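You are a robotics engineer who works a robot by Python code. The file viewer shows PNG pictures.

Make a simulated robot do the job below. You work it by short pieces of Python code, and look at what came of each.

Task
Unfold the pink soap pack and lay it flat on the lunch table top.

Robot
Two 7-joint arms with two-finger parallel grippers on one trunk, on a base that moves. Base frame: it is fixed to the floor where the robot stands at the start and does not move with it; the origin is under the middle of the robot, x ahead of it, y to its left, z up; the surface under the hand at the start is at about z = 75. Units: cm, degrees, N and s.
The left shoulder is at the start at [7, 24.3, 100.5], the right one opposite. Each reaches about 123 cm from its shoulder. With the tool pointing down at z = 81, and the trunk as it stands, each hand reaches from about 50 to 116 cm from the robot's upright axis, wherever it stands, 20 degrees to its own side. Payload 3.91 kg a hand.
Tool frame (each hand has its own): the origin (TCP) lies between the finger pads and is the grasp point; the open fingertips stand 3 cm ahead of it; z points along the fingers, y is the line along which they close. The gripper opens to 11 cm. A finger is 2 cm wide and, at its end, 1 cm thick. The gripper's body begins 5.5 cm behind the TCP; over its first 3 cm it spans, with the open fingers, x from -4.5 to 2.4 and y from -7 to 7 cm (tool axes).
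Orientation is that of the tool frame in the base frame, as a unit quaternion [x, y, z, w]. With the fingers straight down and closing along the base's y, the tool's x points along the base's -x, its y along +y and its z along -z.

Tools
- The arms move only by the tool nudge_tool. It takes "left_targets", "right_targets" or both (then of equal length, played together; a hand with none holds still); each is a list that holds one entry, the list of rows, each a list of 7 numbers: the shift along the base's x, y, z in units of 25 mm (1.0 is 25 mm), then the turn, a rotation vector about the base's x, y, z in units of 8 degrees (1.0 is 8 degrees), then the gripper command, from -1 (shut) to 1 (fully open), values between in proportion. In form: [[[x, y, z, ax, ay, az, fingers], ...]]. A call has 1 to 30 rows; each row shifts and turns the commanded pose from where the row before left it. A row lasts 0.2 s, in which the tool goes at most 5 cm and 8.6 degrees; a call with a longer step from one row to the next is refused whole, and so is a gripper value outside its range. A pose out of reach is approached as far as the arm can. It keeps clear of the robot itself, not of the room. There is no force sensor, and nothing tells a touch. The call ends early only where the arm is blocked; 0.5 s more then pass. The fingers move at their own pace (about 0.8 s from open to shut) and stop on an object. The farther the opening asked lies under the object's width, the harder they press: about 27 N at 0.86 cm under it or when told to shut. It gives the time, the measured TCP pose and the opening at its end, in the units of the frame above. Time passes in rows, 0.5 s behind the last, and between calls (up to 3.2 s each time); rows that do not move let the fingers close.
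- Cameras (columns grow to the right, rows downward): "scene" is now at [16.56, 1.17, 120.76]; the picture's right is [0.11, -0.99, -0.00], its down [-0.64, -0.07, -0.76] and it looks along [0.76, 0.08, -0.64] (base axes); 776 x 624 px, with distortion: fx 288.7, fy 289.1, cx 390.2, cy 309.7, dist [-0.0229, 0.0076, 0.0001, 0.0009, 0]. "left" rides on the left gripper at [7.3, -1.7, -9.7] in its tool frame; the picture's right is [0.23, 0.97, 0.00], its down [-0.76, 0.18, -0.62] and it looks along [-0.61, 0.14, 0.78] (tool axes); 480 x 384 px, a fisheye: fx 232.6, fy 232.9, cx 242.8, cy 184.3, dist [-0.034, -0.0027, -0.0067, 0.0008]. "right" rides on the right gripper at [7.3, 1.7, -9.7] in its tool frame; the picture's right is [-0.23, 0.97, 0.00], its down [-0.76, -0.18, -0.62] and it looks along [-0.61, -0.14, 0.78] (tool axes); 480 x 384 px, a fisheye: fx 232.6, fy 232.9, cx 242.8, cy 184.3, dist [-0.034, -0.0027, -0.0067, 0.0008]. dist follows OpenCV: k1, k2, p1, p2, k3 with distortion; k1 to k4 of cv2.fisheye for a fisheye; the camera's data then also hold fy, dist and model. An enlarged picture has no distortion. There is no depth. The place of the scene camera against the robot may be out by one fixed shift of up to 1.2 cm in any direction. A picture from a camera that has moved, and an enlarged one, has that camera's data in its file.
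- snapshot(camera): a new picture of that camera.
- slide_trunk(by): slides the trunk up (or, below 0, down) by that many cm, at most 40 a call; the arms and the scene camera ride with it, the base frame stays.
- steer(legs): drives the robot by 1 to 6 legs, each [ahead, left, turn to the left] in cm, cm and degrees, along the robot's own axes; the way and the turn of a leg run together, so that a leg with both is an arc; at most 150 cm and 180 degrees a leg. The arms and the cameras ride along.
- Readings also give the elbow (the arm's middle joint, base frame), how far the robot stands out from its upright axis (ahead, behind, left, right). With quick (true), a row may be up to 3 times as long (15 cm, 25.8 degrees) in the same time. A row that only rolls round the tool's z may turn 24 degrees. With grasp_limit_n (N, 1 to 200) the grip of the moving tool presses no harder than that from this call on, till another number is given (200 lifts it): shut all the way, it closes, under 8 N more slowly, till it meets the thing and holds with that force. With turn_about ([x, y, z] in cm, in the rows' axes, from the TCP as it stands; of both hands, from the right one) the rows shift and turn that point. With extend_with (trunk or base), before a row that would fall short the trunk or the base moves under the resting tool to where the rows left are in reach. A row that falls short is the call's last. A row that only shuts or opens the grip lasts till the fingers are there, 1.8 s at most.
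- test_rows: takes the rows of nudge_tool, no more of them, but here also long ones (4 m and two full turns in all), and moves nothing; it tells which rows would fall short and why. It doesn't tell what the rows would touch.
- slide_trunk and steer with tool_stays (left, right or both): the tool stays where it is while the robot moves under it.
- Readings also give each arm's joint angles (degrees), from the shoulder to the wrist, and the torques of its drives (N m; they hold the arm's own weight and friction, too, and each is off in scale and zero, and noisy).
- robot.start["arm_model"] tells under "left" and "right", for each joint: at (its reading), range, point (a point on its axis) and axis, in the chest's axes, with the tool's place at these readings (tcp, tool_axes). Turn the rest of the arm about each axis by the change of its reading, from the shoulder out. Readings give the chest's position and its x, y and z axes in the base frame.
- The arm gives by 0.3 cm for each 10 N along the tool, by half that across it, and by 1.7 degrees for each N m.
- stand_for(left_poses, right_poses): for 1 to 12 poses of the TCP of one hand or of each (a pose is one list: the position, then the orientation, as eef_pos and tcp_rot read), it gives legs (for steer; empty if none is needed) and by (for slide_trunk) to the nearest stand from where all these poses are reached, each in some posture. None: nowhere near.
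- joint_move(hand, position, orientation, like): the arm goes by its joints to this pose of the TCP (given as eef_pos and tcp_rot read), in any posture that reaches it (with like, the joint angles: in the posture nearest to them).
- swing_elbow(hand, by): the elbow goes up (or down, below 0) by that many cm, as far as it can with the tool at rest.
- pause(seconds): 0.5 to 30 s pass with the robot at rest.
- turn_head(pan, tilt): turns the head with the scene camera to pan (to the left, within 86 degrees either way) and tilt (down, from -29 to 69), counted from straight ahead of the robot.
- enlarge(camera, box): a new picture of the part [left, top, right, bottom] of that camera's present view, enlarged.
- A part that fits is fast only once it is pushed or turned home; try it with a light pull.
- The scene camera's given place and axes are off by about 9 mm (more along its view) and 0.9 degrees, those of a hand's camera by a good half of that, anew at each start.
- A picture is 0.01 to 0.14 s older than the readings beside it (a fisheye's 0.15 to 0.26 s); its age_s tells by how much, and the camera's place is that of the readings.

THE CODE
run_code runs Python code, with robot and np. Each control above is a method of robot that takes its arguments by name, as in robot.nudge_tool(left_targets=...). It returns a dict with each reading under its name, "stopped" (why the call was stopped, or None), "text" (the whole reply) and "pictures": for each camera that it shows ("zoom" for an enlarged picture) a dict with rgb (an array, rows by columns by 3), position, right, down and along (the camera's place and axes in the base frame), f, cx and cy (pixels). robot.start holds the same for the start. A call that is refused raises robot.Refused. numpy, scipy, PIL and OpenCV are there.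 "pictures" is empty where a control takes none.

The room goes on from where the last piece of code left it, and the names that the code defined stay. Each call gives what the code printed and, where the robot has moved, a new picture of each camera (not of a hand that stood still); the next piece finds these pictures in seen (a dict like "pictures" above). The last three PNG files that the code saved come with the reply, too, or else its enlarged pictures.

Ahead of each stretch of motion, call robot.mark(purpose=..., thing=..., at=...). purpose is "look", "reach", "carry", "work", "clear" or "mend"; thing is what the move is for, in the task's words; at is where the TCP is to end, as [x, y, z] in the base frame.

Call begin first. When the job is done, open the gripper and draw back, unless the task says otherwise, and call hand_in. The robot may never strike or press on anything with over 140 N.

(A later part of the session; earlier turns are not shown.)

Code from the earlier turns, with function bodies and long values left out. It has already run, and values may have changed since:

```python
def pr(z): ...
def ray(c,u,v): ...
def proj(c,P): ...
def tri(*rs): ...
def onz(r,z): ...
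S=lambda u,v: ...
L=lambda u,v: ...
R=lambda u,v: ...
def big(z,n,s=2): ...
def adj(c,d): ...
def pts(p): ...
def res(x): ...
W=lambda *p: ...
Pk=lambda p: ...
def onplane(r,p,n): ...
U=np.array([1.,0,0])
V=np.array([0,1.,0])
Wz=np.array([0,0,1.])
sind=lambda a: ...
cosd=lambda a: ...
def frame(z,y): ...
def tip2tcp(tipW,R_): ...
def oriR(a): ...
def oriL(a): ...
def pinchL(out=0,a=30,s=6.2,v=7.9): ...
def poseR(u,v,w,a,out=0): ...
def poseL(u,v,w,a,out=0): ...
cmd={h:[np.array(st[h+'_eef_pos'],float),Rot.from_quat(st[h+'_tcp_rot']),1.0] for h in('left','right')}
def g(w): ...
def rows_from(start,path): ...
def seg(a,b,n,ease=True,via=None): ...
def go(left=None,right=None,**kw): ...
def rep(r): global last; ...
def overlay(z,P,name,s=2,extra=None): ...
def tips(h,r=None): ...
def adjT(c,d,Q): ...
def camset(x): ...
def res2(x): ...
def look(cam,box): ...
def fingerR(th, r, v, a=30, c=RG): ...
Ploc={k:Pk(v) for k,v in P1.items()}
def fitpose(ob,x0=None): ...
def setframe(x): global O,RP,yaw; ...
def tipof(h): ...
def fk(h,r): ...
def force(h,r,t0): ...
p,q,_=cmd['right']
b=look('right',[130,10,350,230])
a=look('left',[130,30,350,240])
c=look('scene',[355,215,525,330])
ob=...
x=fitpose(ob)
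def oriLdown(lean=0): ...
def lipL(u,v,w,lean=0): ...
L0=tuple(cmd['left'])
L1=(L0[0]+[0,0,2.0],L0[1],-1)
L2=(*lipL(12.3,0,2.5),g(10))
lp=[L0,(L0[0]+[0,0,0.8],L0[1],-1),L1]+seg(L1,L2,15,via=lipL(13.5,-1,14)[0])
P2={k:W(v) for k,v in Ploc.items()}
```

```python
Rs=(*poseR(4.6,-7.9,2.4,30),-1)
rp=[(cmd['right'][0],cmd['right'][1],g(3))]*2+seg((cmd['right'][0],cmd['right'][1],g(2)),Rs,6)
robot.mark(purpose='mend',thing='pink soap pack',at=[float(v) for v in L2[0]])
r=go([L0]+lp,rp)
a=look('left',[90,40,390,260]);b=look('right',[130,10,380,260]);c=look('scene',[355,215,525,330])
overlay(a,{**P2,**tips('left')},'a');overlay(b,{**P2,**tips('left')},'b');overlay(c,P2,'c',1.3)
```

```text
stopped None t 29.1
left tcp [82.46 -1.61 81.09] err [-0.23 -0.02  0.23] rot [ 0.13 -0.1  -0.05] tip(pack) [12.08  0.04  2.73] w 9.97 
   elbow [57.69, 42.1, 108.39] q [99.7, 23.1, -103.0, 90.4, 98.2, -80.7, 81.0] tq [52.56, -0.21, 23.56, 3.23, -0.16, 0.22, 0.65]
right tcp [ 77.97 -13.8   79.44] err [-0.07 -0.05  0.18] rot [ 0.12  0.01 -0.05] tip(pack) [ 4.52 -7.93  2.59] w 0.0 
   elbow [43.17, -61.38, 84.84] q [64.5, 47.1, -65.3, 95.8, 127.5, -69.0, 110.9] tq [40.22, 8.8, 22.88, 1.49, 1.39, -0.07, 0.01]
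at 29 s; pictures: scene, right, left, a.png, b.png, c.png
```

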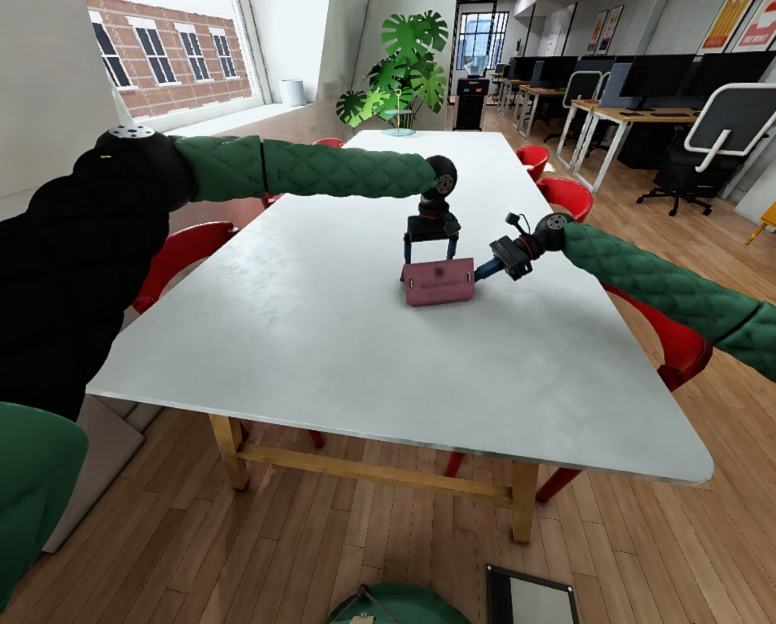

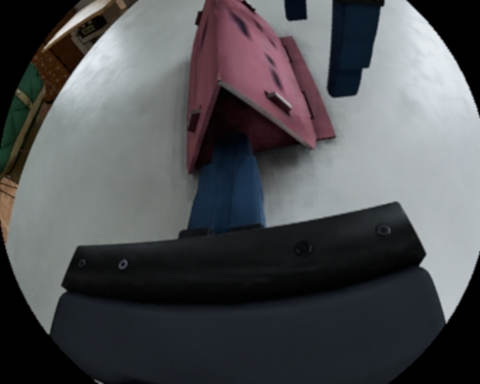

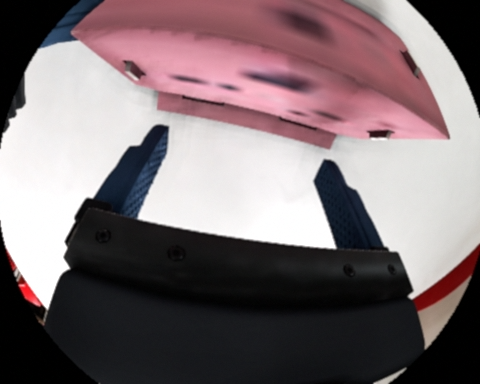

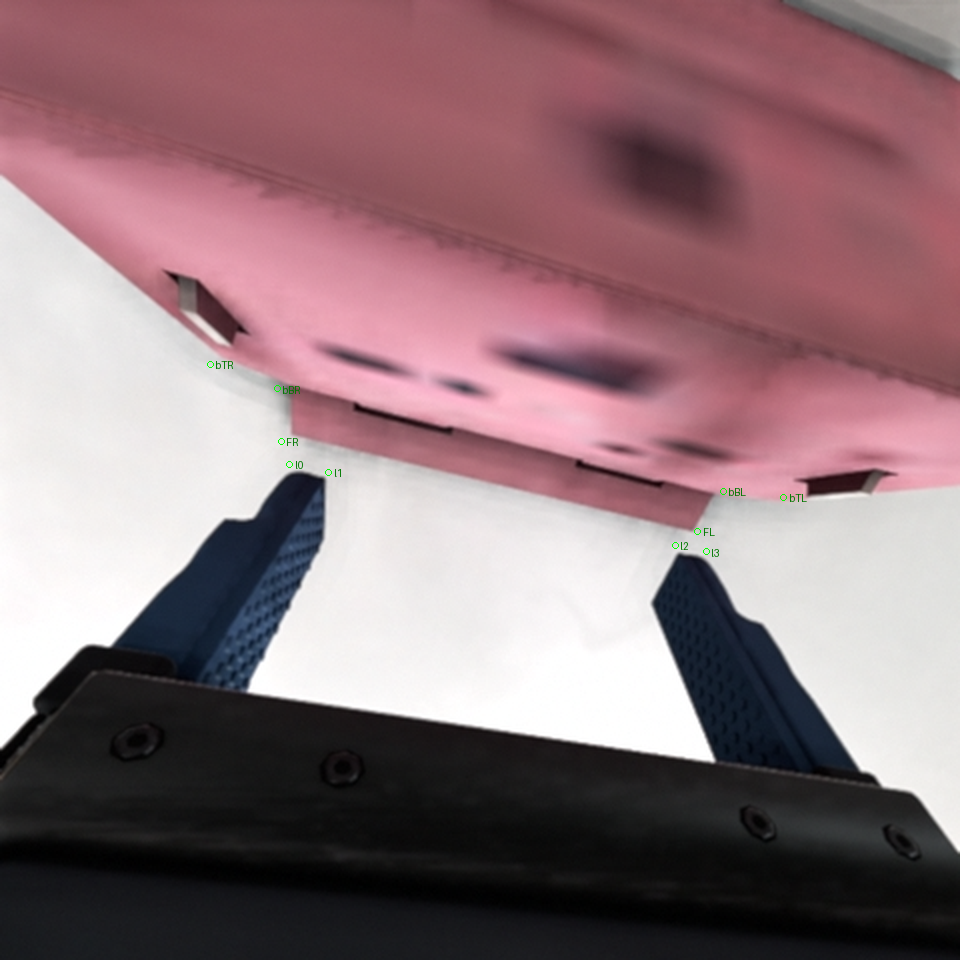

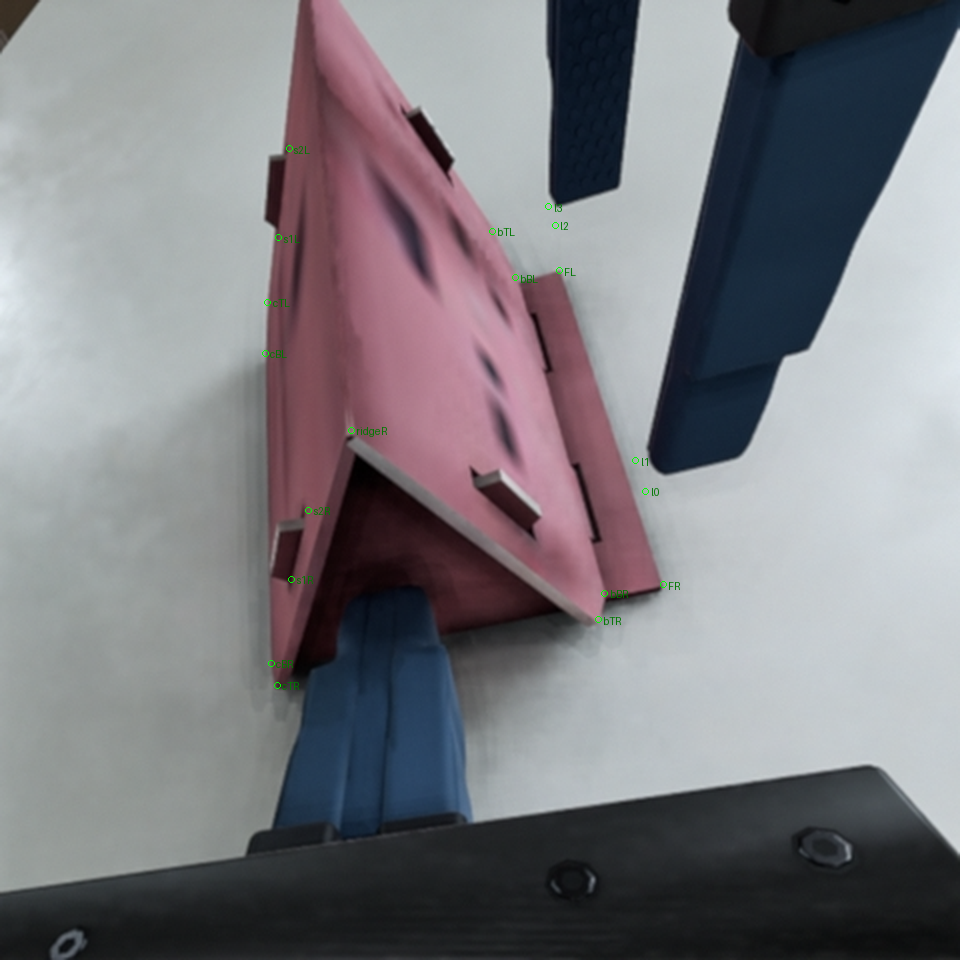

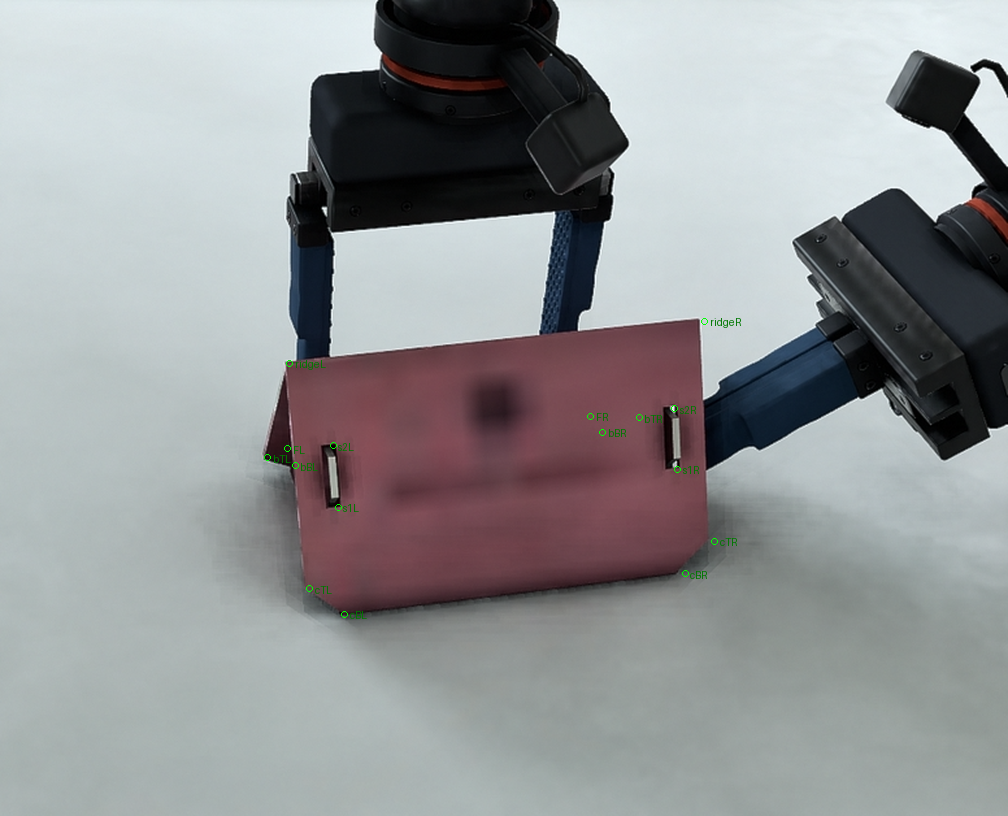

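```python
La=(*lipL(11.9,0.1,0.2),g(10));Lb_=(*lipL(11.9,0.1,-1.0),g(10))
Rs=(*poseR(4.75,-7.85,4.0,30),-1)
robot.mark(purpose='reach',thing='pink soap pack',at=[float(v) for v in Lb_[0]])
r=go(seg(cmd['left'],La,3)+seg(La,Lb_,4),seg(cmd['right'],Rs,5))
TL0=np.array([53,-0.2,24,3.2,-0.16,0.22,0.65]);TR0=np.array([40.5,9.5,23,1.2,1.2,-0.07,0.03])
print(force('left',last,TL0),force('right',last,TR0))
a=look('left',[90,40,390,260]);b=look('right',[130,10,380,260]);c=look('right',[250,70,350,170])
overlay(a,{},'a');overlay(b,P2,'b');overlay(c,{},'c')
```

```text
stopped None t 30.7
left tcp [82.19 -1.43 78.3 ] err [-0.09  0.17  0.94] rot [ 0.03 -0.23  0.06] tip(pack) [11.87  0.28 -0.06] w 9.97 
   elbow [58.02, 42.03, 106.74] q [98.1, 23.0, -104.0, 90.7, 96.7, -78.8, 81.5] tq [41.82, -1.95, 15.86, 3.9, -0.12, 0.63, 0.59]
right tcp [ 78.19 -13.74  80.96] err [ 0.02 -0.08  0.1 ] rot [ 0.12  0.01 -0.05] tip(pack) [ 4.75 -7.93  4.11] w 0.0 
   elbow [43.24, -61.45, 85.82] q [65.2, 47.0, -64.9, 95.8, 127.8, -69.5, 111.8] tq [39.88, 8.02, 22.6, 0.96, 1.45, -0.07, -0.01]
(array([  0.61,  -1.97, -16.02]), array([ 0.51, -0.19, -0.35, -0.35,  0.03, -0.  , -0.06])) (array([-0.16,  1.66, -0.1 ]), array([-0.43, -0.3 , -0.12, -1.  ,  0.09, -0.03, -0.04]))
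at 31 s; pictures: scene, right, left, a.png, b.png, c.png
```

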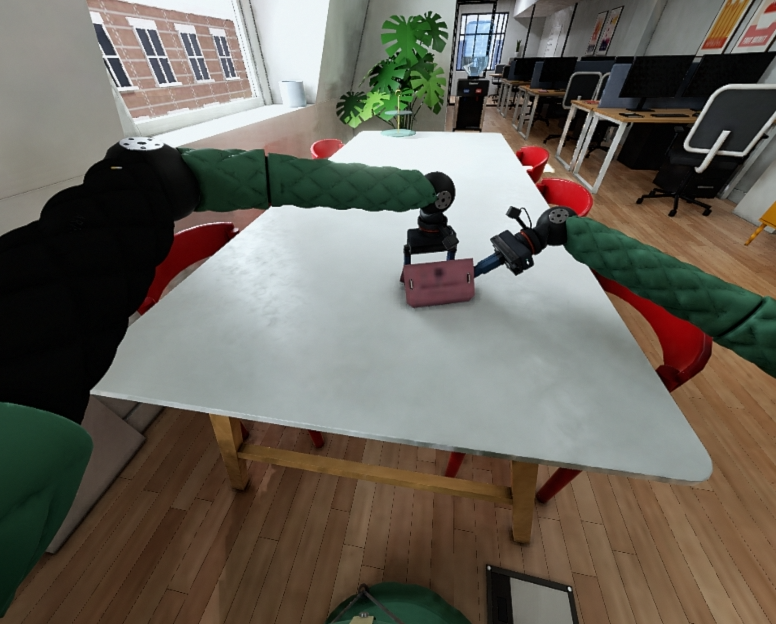

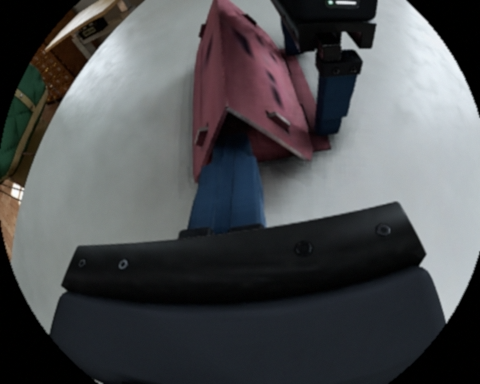

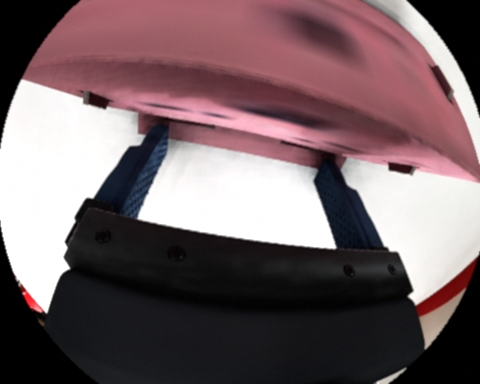

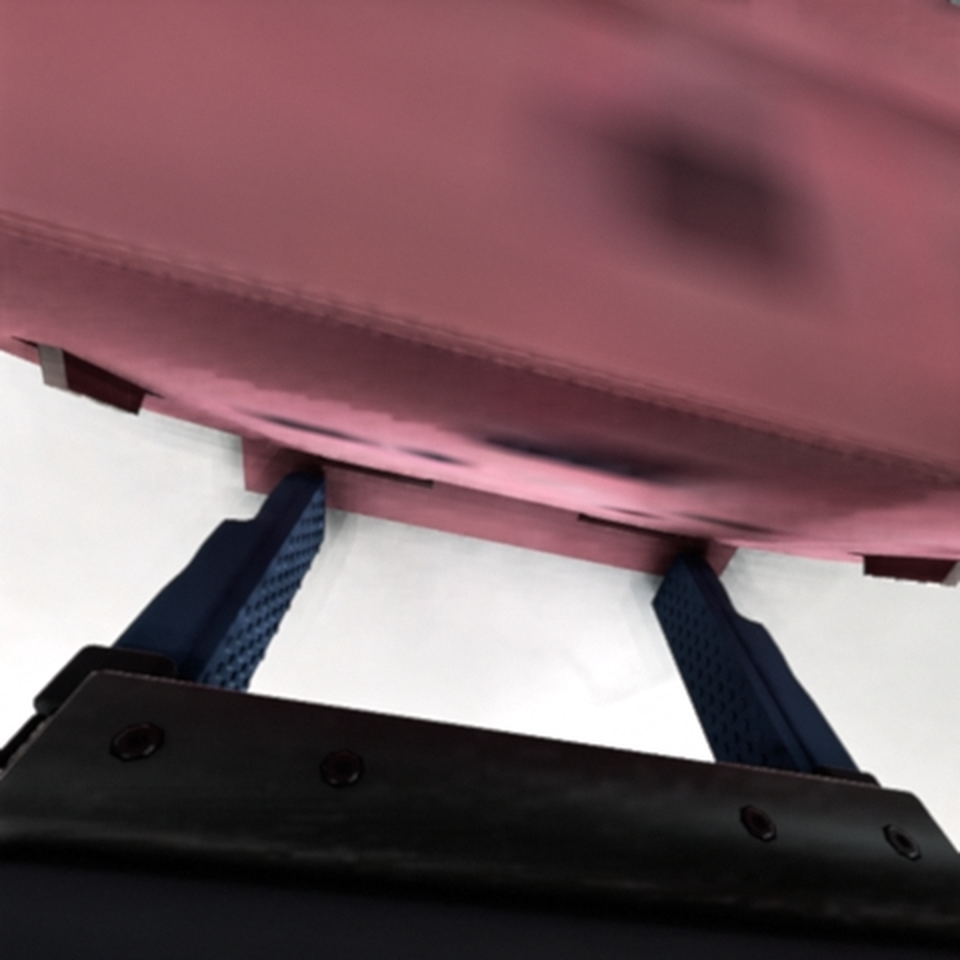

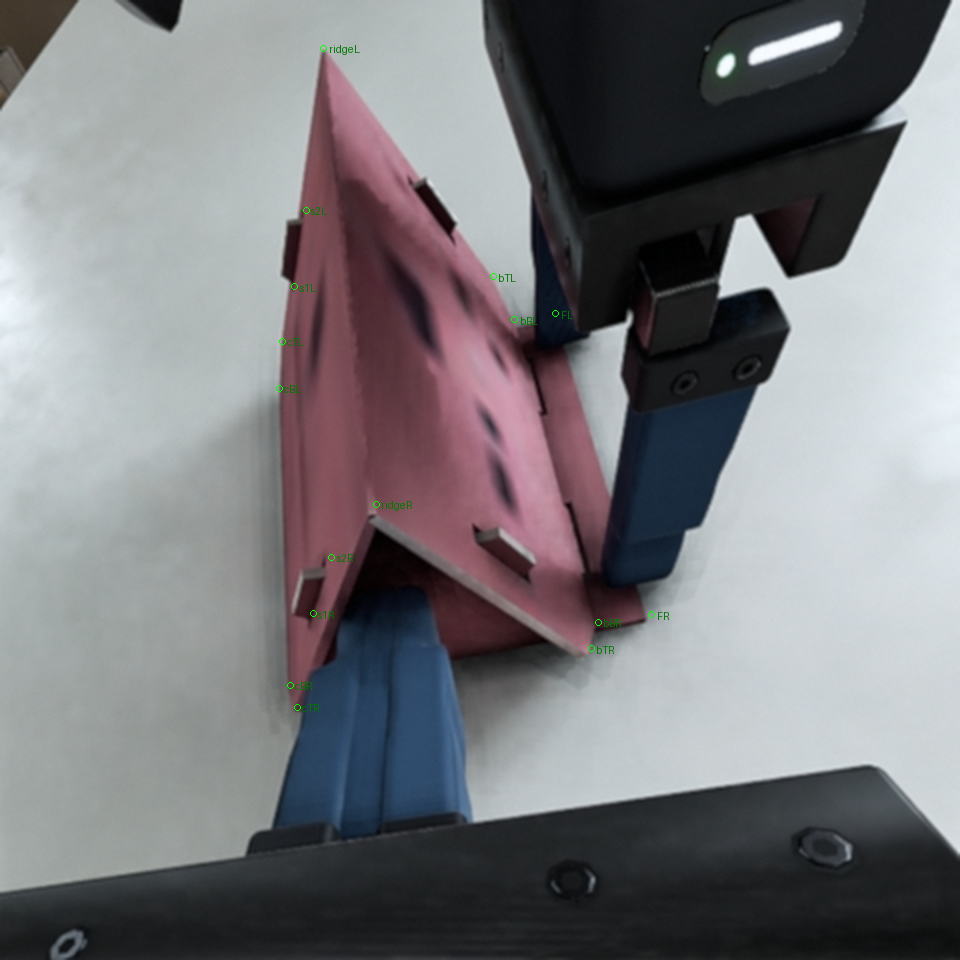

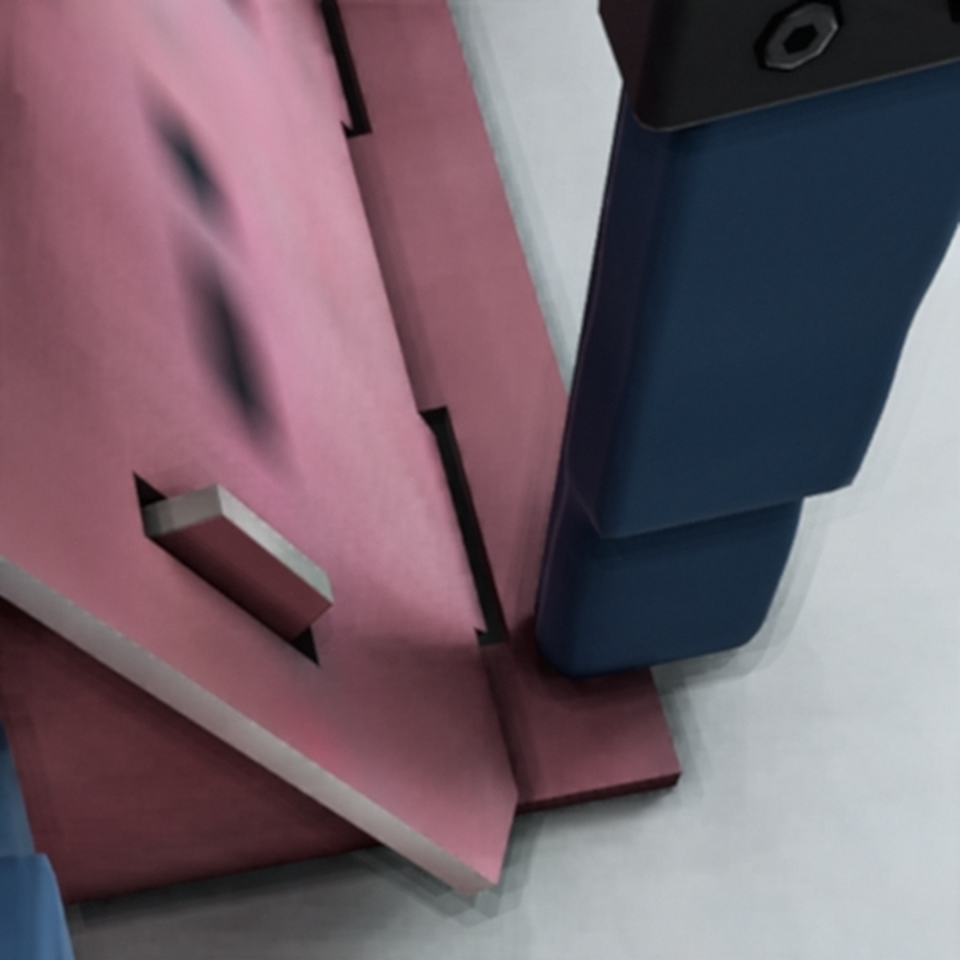

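```python
Rs=(*poseR(4.75-0.9,-7.85,4.0+0.55,30),-1)
robot.mark(purpose='work',thing='pink soap pack',at=[float(v) for v in Rs[0]])
r=go(right=seg(cmd['right'],Rs,4))
print(force('left',last,TL0),force('right',last,TR0))
a=look('left',[90,40,390,260]);b=look('right',[130,10,380,260]);c=look('right',[250,70,350,170])
overlay(a,{},'a');overlay(b,P2,'b');overlay(c,{},'c')
```

```text
stopped None t 31.8
left tcp [81.95 -1.56 78.29] err [-0.33  0.04  0.93] rot [-0.02  0.11 -0.64] tip(pack) [11.59  0.22 -0.07] w 9.96 
   elbow [58.02, 42.03, 106.74] q [98.0, 23.0, -103.8, 90.7, 97.0, -79.0, 80.8] tq [42.71, 1.97, 15.05, 1.25, -1.42, 0.23, 1.01]
right tcp [ 77.31 -13.82  81.27] err [ 0.    0.08 -0.14] rot [ 0.18 -0.22 -0.47] tip(pack) [ 3.9  -7.77  4.42] w 0.0 
   elbow [42.62, -62.14, 85.76] q [65.1, 47.8, -64.8, 97.3, 127.5, -68.9, 112.7] tq [43.4, 11.73, 25.75, 3.71, 2.59, -1.17, 0.03]
(array([  5.98,   0.64, -16.01]), array([ 0.3 , -0.18, -0.17,  0.07, -0.02, -0.01,  0.36])) (array([-7.42, -2.62,  6.27]), array([-0.17,  0.15, -0.12,  0.04,  0.02,  0.02, -0.  ]))
at 32 s; pictures: scene, right, a.png, b.png, c.png
```

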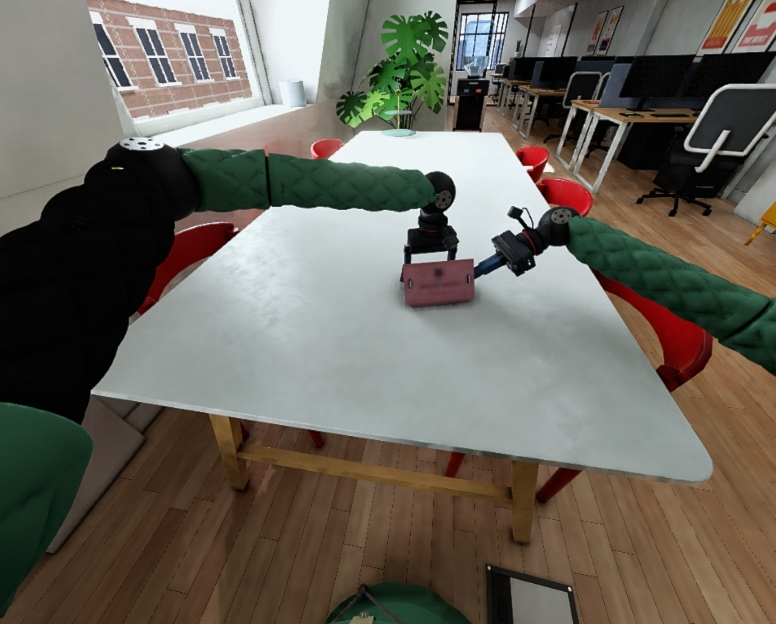

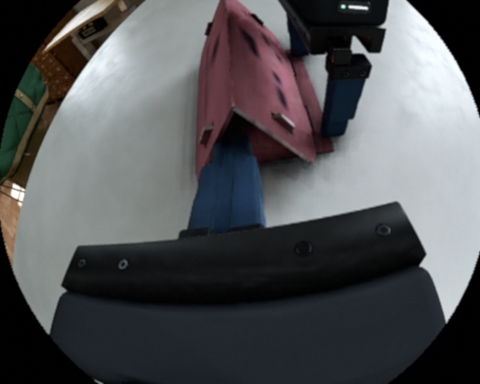

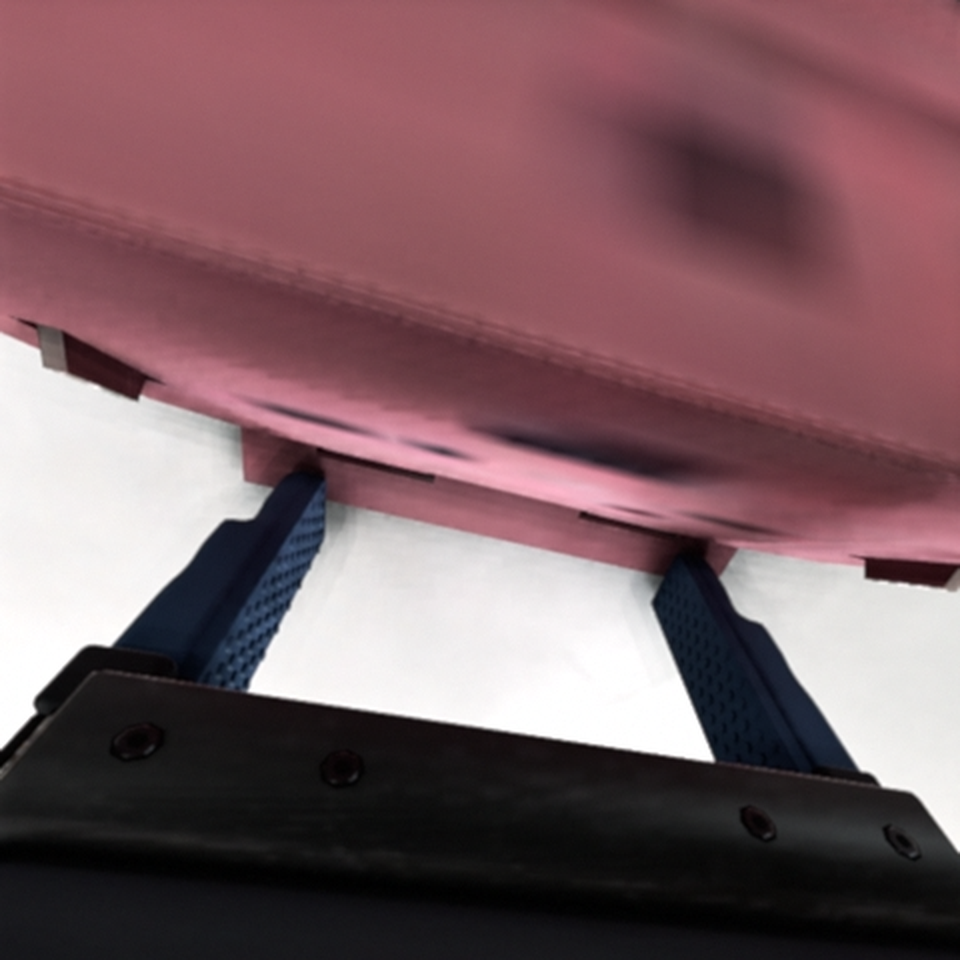

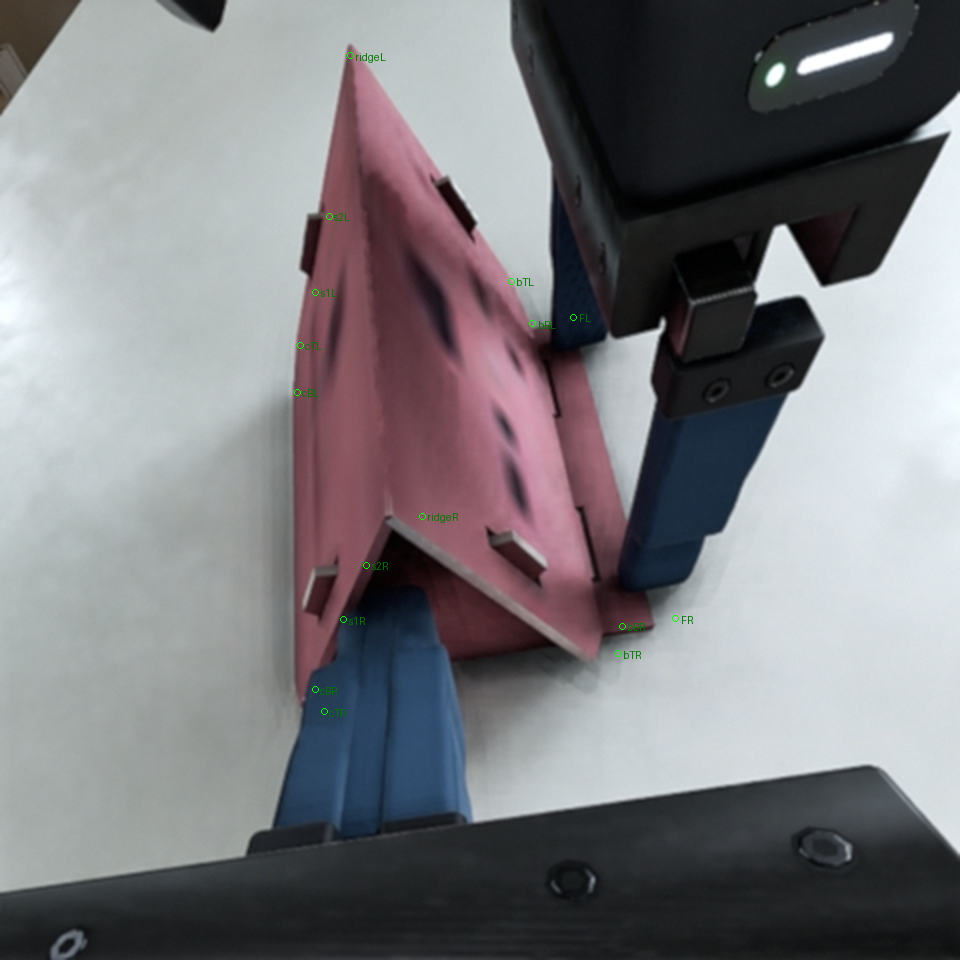

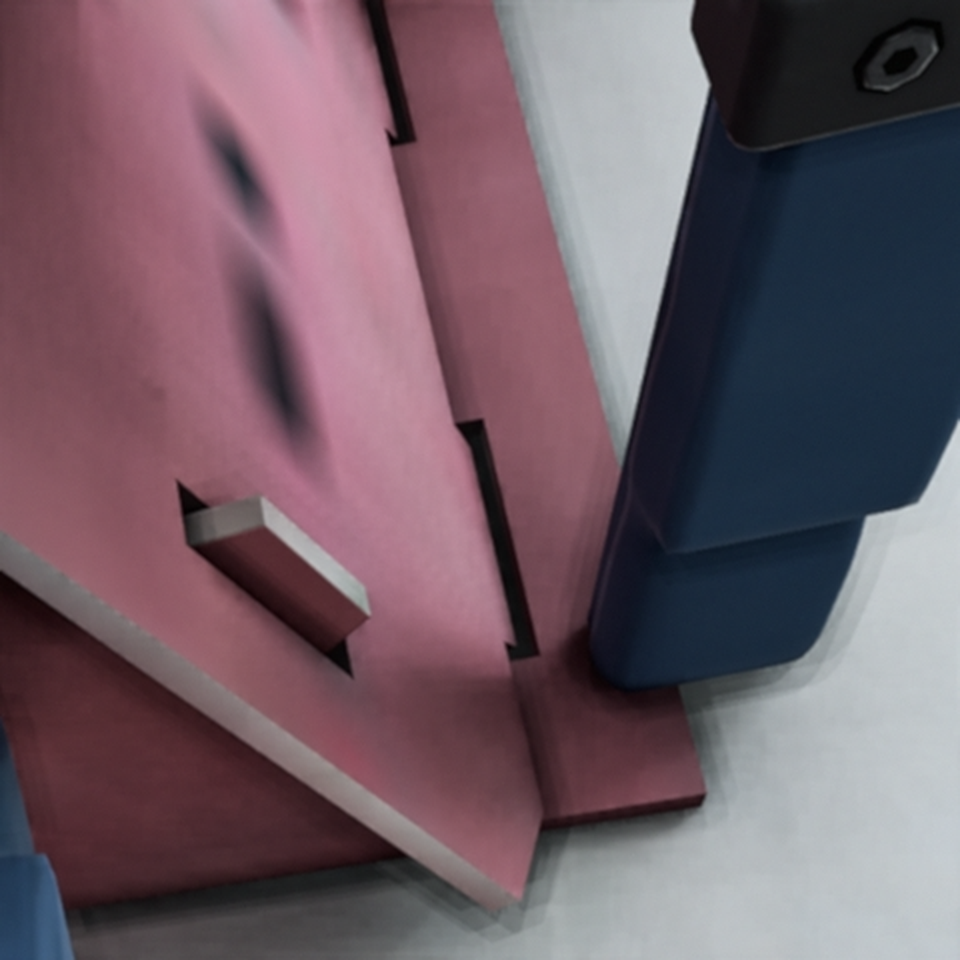

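```python
Rs=(*poseR(4.85,-7.8,0.85,30),g(4.0))
robot.mark(purpose='mend',thing='pink soap pack',at=[float(v) for v in Rs[0]])
pp=seg(cmd['right'],Rs,6,via=poseR(4.9,-7.85,3.6,30)[0])
pp=[(p,q,gg) for (p,q,_),gg in zip(pp,[-1,-1,-1,g(1.3),g(2.8),g(4.0)])]
r=go(right=pp)
print(force('left',last,TL0),force('right',last,TR0))
b=look('right',[130,10,380,260]);c=look('right',[260,70,340,160]);d=look('scene',[355,215,525,330])
overlay(d,{},'a',1.3);overlay(b,P2,'b');overlay(c,{},'c')
```

```text
stopped None t 33.5
left tcp [82.11 -1.47 78.3 ] err [-0.17  0.13  0.94] rot [ 0.    0.   -0.05] tip(pack) [11.77  0.27 -0.06] w 9.96 
   elbow [58.0, 42.03, 106.85] q [98.0, 23.0, -103.9, 90.5, 96.9, -78.9, 81.3] tq [43.19, 1.82, 13.84, 3.66, -0.91, 0.29, 0.77]
right tcp [ 78.13 -13.58  77.88] err [-0.13  0.    0.17] rot [-0.03 -0.   -0.24] tip(pack) [ 4.74 -7.76  1.02] w 3.99 
   elbow [43.11, -60.72, 84.09] q [63.2, 46.5, -65.2, 95.0, 126.5, -69.0, 110.2] tq [40.35, 9.18, 22.68, 1.86, 1.31, -0.11, -0.02]
(array([  3.7 ,   0.6 , -16.74]), array([ 1.88,  0.7 , -1.08,  1.21, -0.  ,  0.12,  0.12])) (array([-0.44,  0.74, -0.01]), array([-0.  ,  0.19, -0.14,  0.18,  0.01,  0.02, -0.05]))
at 33 s; pictures: scene, right, a.png, b.png, c.png
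```

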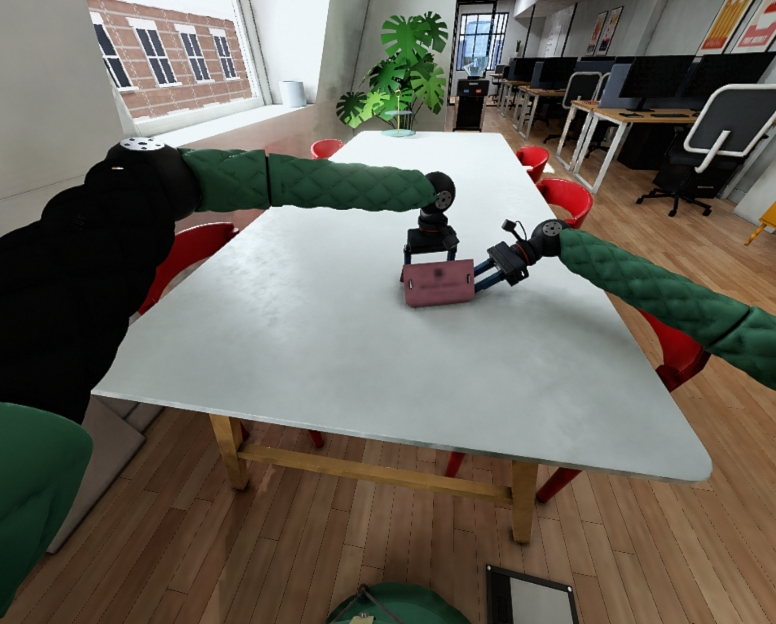

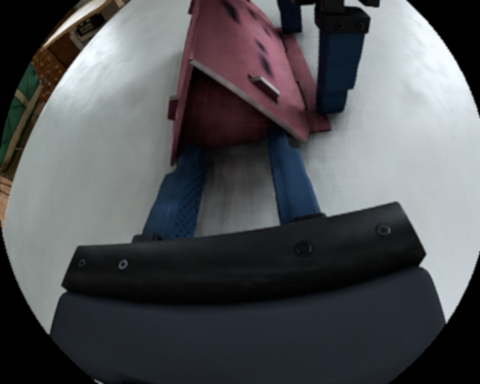

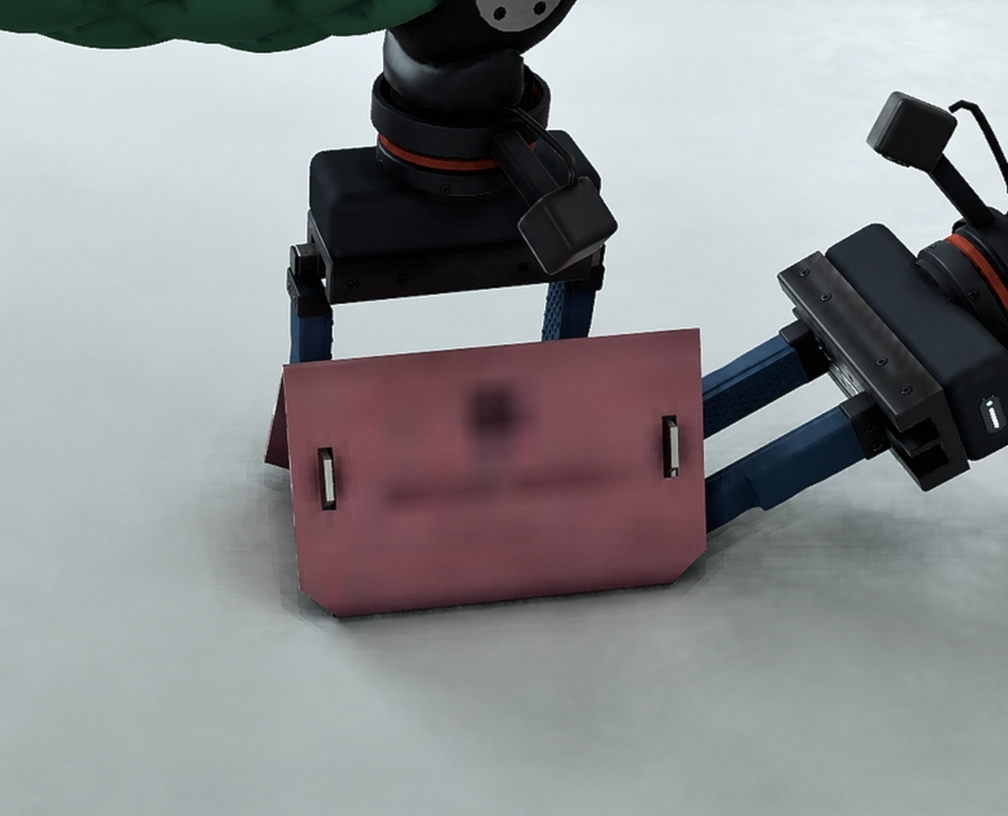

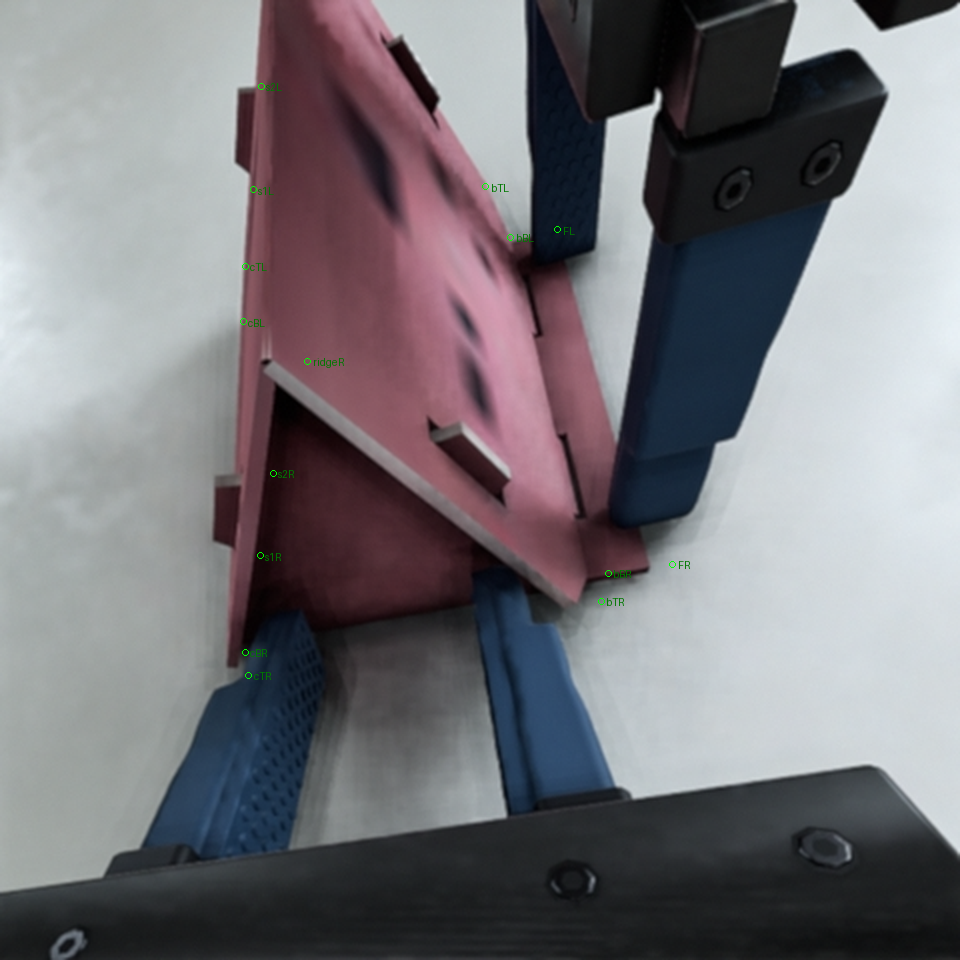

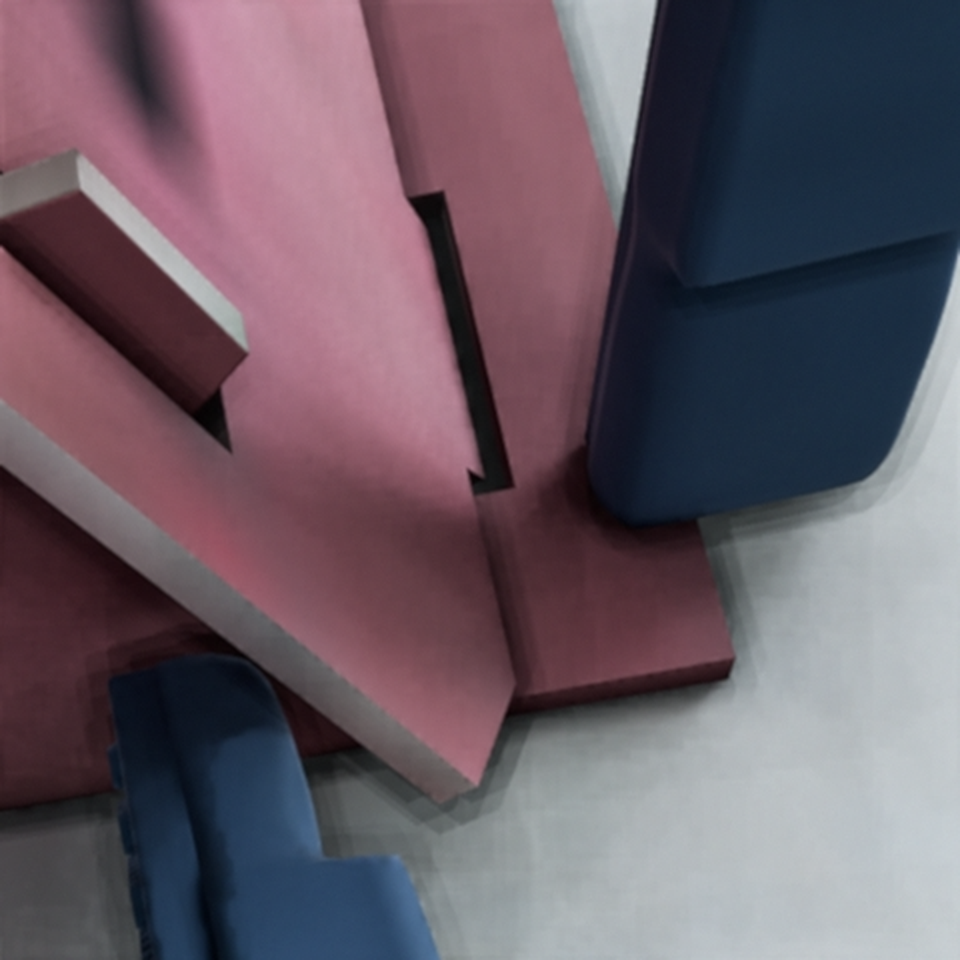

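```python
p,q,_=cmd['right']
robot.mark(purpose='work',thing='pink soap pack',at=[float(v) for v in p])
r=go(right=[(p,q,g(4.8)),(p,q,g(5.5)),(p,q,g(6.2))])
print(force('left',last,TL0),force('right',last,TR0))
b=look('right',[130,10,380,260]);c=look('right',[260,70,340,160])
overlay(b,{},'b');overlay(c,{},'c')
```

```text
stopped None t 39.2
left tcp [82.12 -1.46 78.3 ] err [-0.16  0.14  0.94] rot [ 0.02 -0.11 -0.05] tip(pack) [11.79  0.27 -0.06] w 9.96 
   elbow [57.88, 41.95, 107.22] q [98.0, 23.0, -103.9, 90.5, 96.9, -78.9, 81.3] tq [43.41, 1.83, 16.95, 3.03, -0.65, 0.32, 0.76]
right tcp [ 78.22 -13.77  77.84] err [-0.04 -0.19  0.13] rot [ 0.11 -0.24 -0.29] tip(pack) [ 4.78 -7.97  0.98] w 5.58 
   elbow [43.23, -61.0, 83.87] q [63.1, 46.5, -65.0, 95.0, 126.6, -68.7, 110.0] tq [39.21, 10.6, 21.62, 2.66, 1.41, -0.88, 0.11]
(array([  2.81,   0.32, -13.33]), array([-0.26,  1.14,  0.13,  0.34,  0.07,  0.11,  0.11])) (array([-3.99, -0.41, -0.5 ]), array([-0.09,  0.46, -0.43,  0.31,  0.04,  0.06,  0.08]))
at 39 s; pictures: scene, right, b.png, c.png
```

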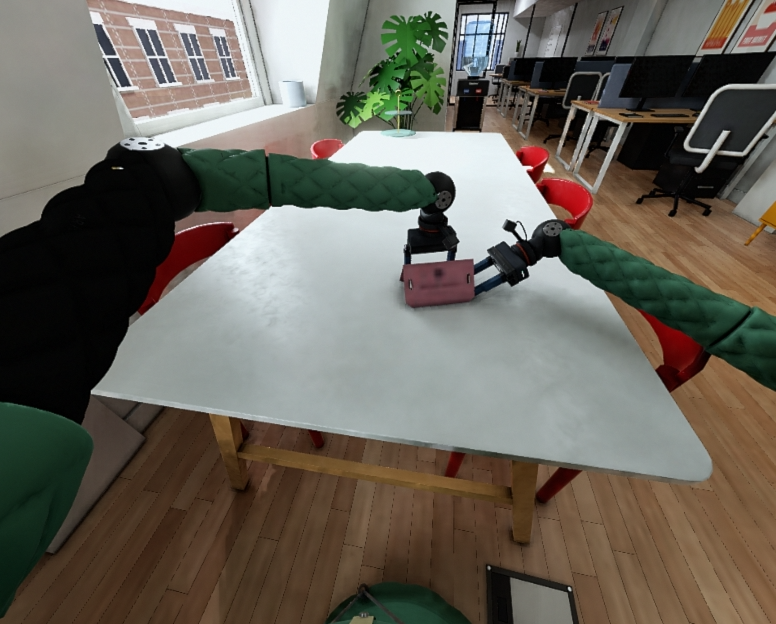

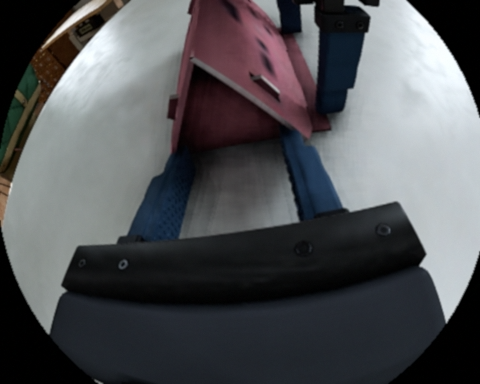

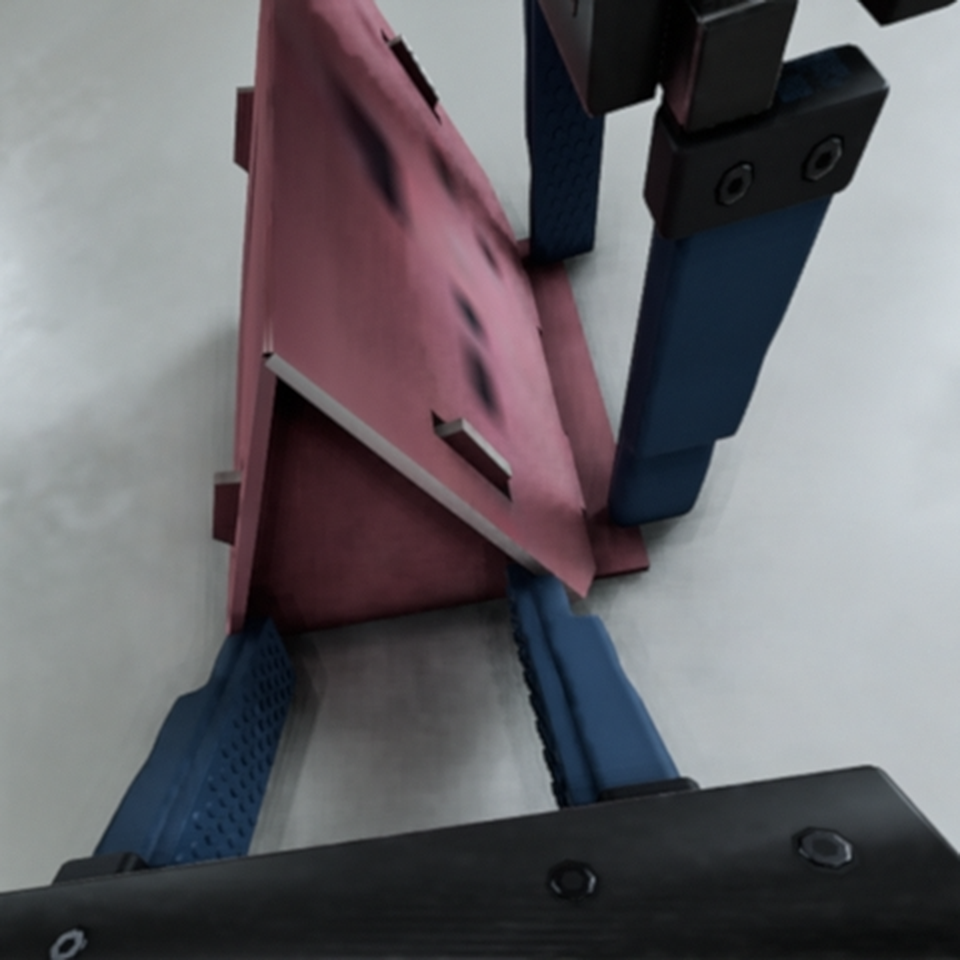

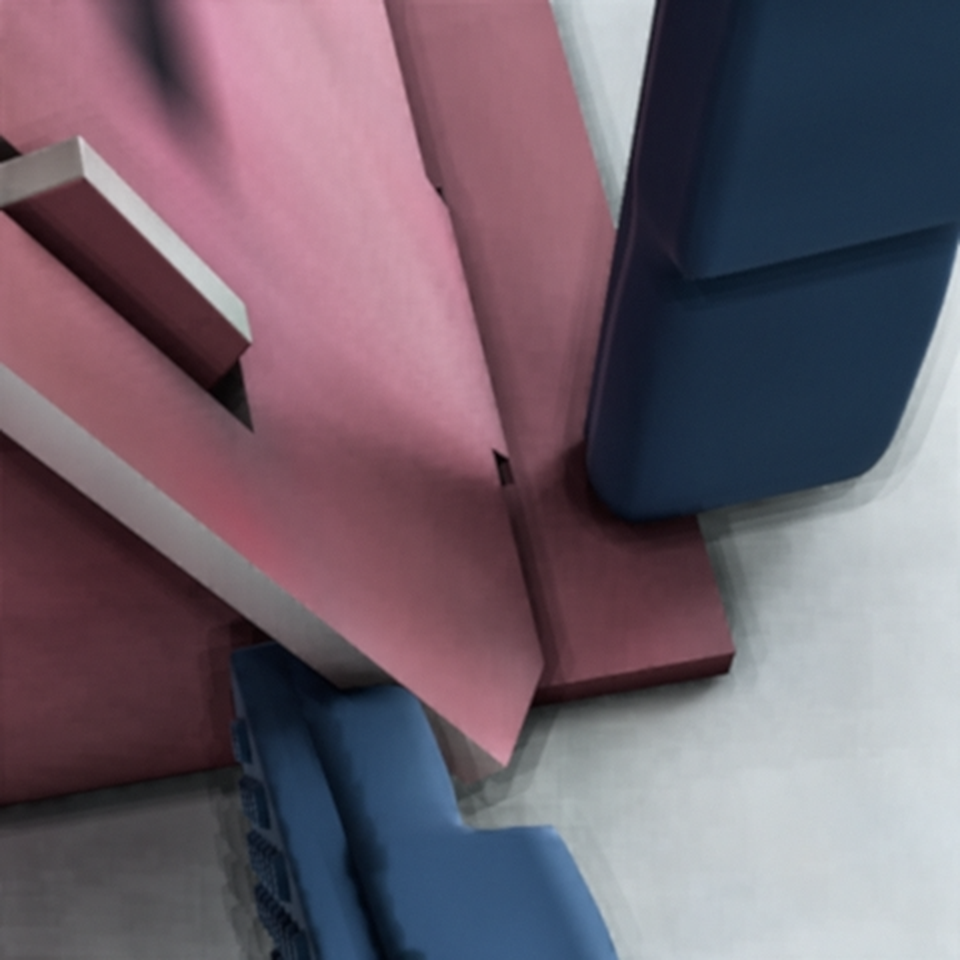

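```python
d=look('scene',[355,215,525,330])
ob=[(b,2,'ridgeR',268,351),(b,2,'FR',648,567),(b,2,'bTR',584,597),(b,2,'bBR',594,568),(b,2,'cTR',229,660),
(d,1.3,'ridgeL',284,365),(d,1.3,'ridgeR',699,328),(d,1.3,'cTL',301,590),(d,1.3,'cBL',337,617),(d,1.3,'cBR',673,582),(d,1.3,'cTR',707,547)]
x=fitpose(ob);print(x);setframe(x)
print(tipof('left'),tipof('right'))
L0=tuple(cmd['left']);L1=(*lipL(4.9,0,9.5),g(10));L2=(*lipL(4.9,0,7.5),g(10))
lp=seg(L0,L1,9,via=lipL(12.3,0,12.5)[0])+seg(L1,L2,4)
for p_ in lp: print(Pk(p_[0]+3*p_[1].apply([0,0,1])))
robot.mark(purpose='reach',thing='pink soap pack',at=[float(v) for v in L2[0]])
r=go(lp)
print(force('left',last,TL0),force('right',last,TR0))
P2={k:W(v) for k,v in Ploc.items()}
b=look('right',[130,10,380,260]);c=look('right',[260,70,340,160]);d=look('scene',[355,215,525,330])
overlay(d,P2,'a',1.3);overlay(b,P2,'b');overlay(c,{},'c')
```

```text
res [ 1. -1.  1. -1. -1. -1.  0.  1. -1.  2. -1.  0.  2.  2. -2. -0. -3. -1.
  5.  1.  2.  4.  0.]
[-0.16  0.41  0.06 -0.07  0.28 -1.95  1.47]
frame [70.56 -4.48 75.36] 13.3939559821653
[11.95  0.26 -0.06] [ 5.23 -8.21  0.98]
[12.06  0.08  0.88]
[11.92  0.06  3.2 ]
[11.54  0.05  5.55]
[10.85  0.03  7.57]
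[9.86 0.02 9.02]
[8.62 0.01 9.83]
[ 7.25  0.   10.04]
[5.94 0.   9.85]
[ 4.9 -0.   9.5]
[ 4.9  -0.    9.09]
[ 4.9 -0.   8.5]
[ 4.9  -0.    7.91]
[ 4.9 -0.   7.5]
stopped None t 42.0
left tcp [75.13 -3.2  86.63] err [-0.2   0.15  0.77] rot [ 0.18 -0.56 -0.07] tip(pack) [4.77 0.19 8.27] w 9.96 
   elbow [56.34, 43.35, 112.0] q [103.9, 24.6, -100.9, 100.1, 100.6, -82.7, 86.9] tq [37.95, -0.81, 14.7, 3.51, -0.12, 0.63, 0.71]
right tcp [ 78.11 -13.8   77.79] err [-0.15 -0.22  0.08] rot [ 0.1  -0.18 -0.07] tip(pack) [ 5.11 -8.21  0.93] w 5.68 
   elbow [43.13, -61.45, 84.86] q [64.1, 46.9, -66.4, 95.1, 127.4, -68.3, 109.6] tq [41.44, 7.66, 24.08, 2.69, 1.91, -0.25, 0.04]
(array([  1.24,  -1.61, -19.89]), array([-1.87,  1.12,  0.71, -1.25,  0.17,  0.07,  0.06])) (array([-1.88,  2.  ,  2.31]), array([-0.15, -0.34,  0.28, -0.42, -0.  , -0.04,  0.01]))
at 42 s; pictures: scene, left, a.png, b.png, c.png
```

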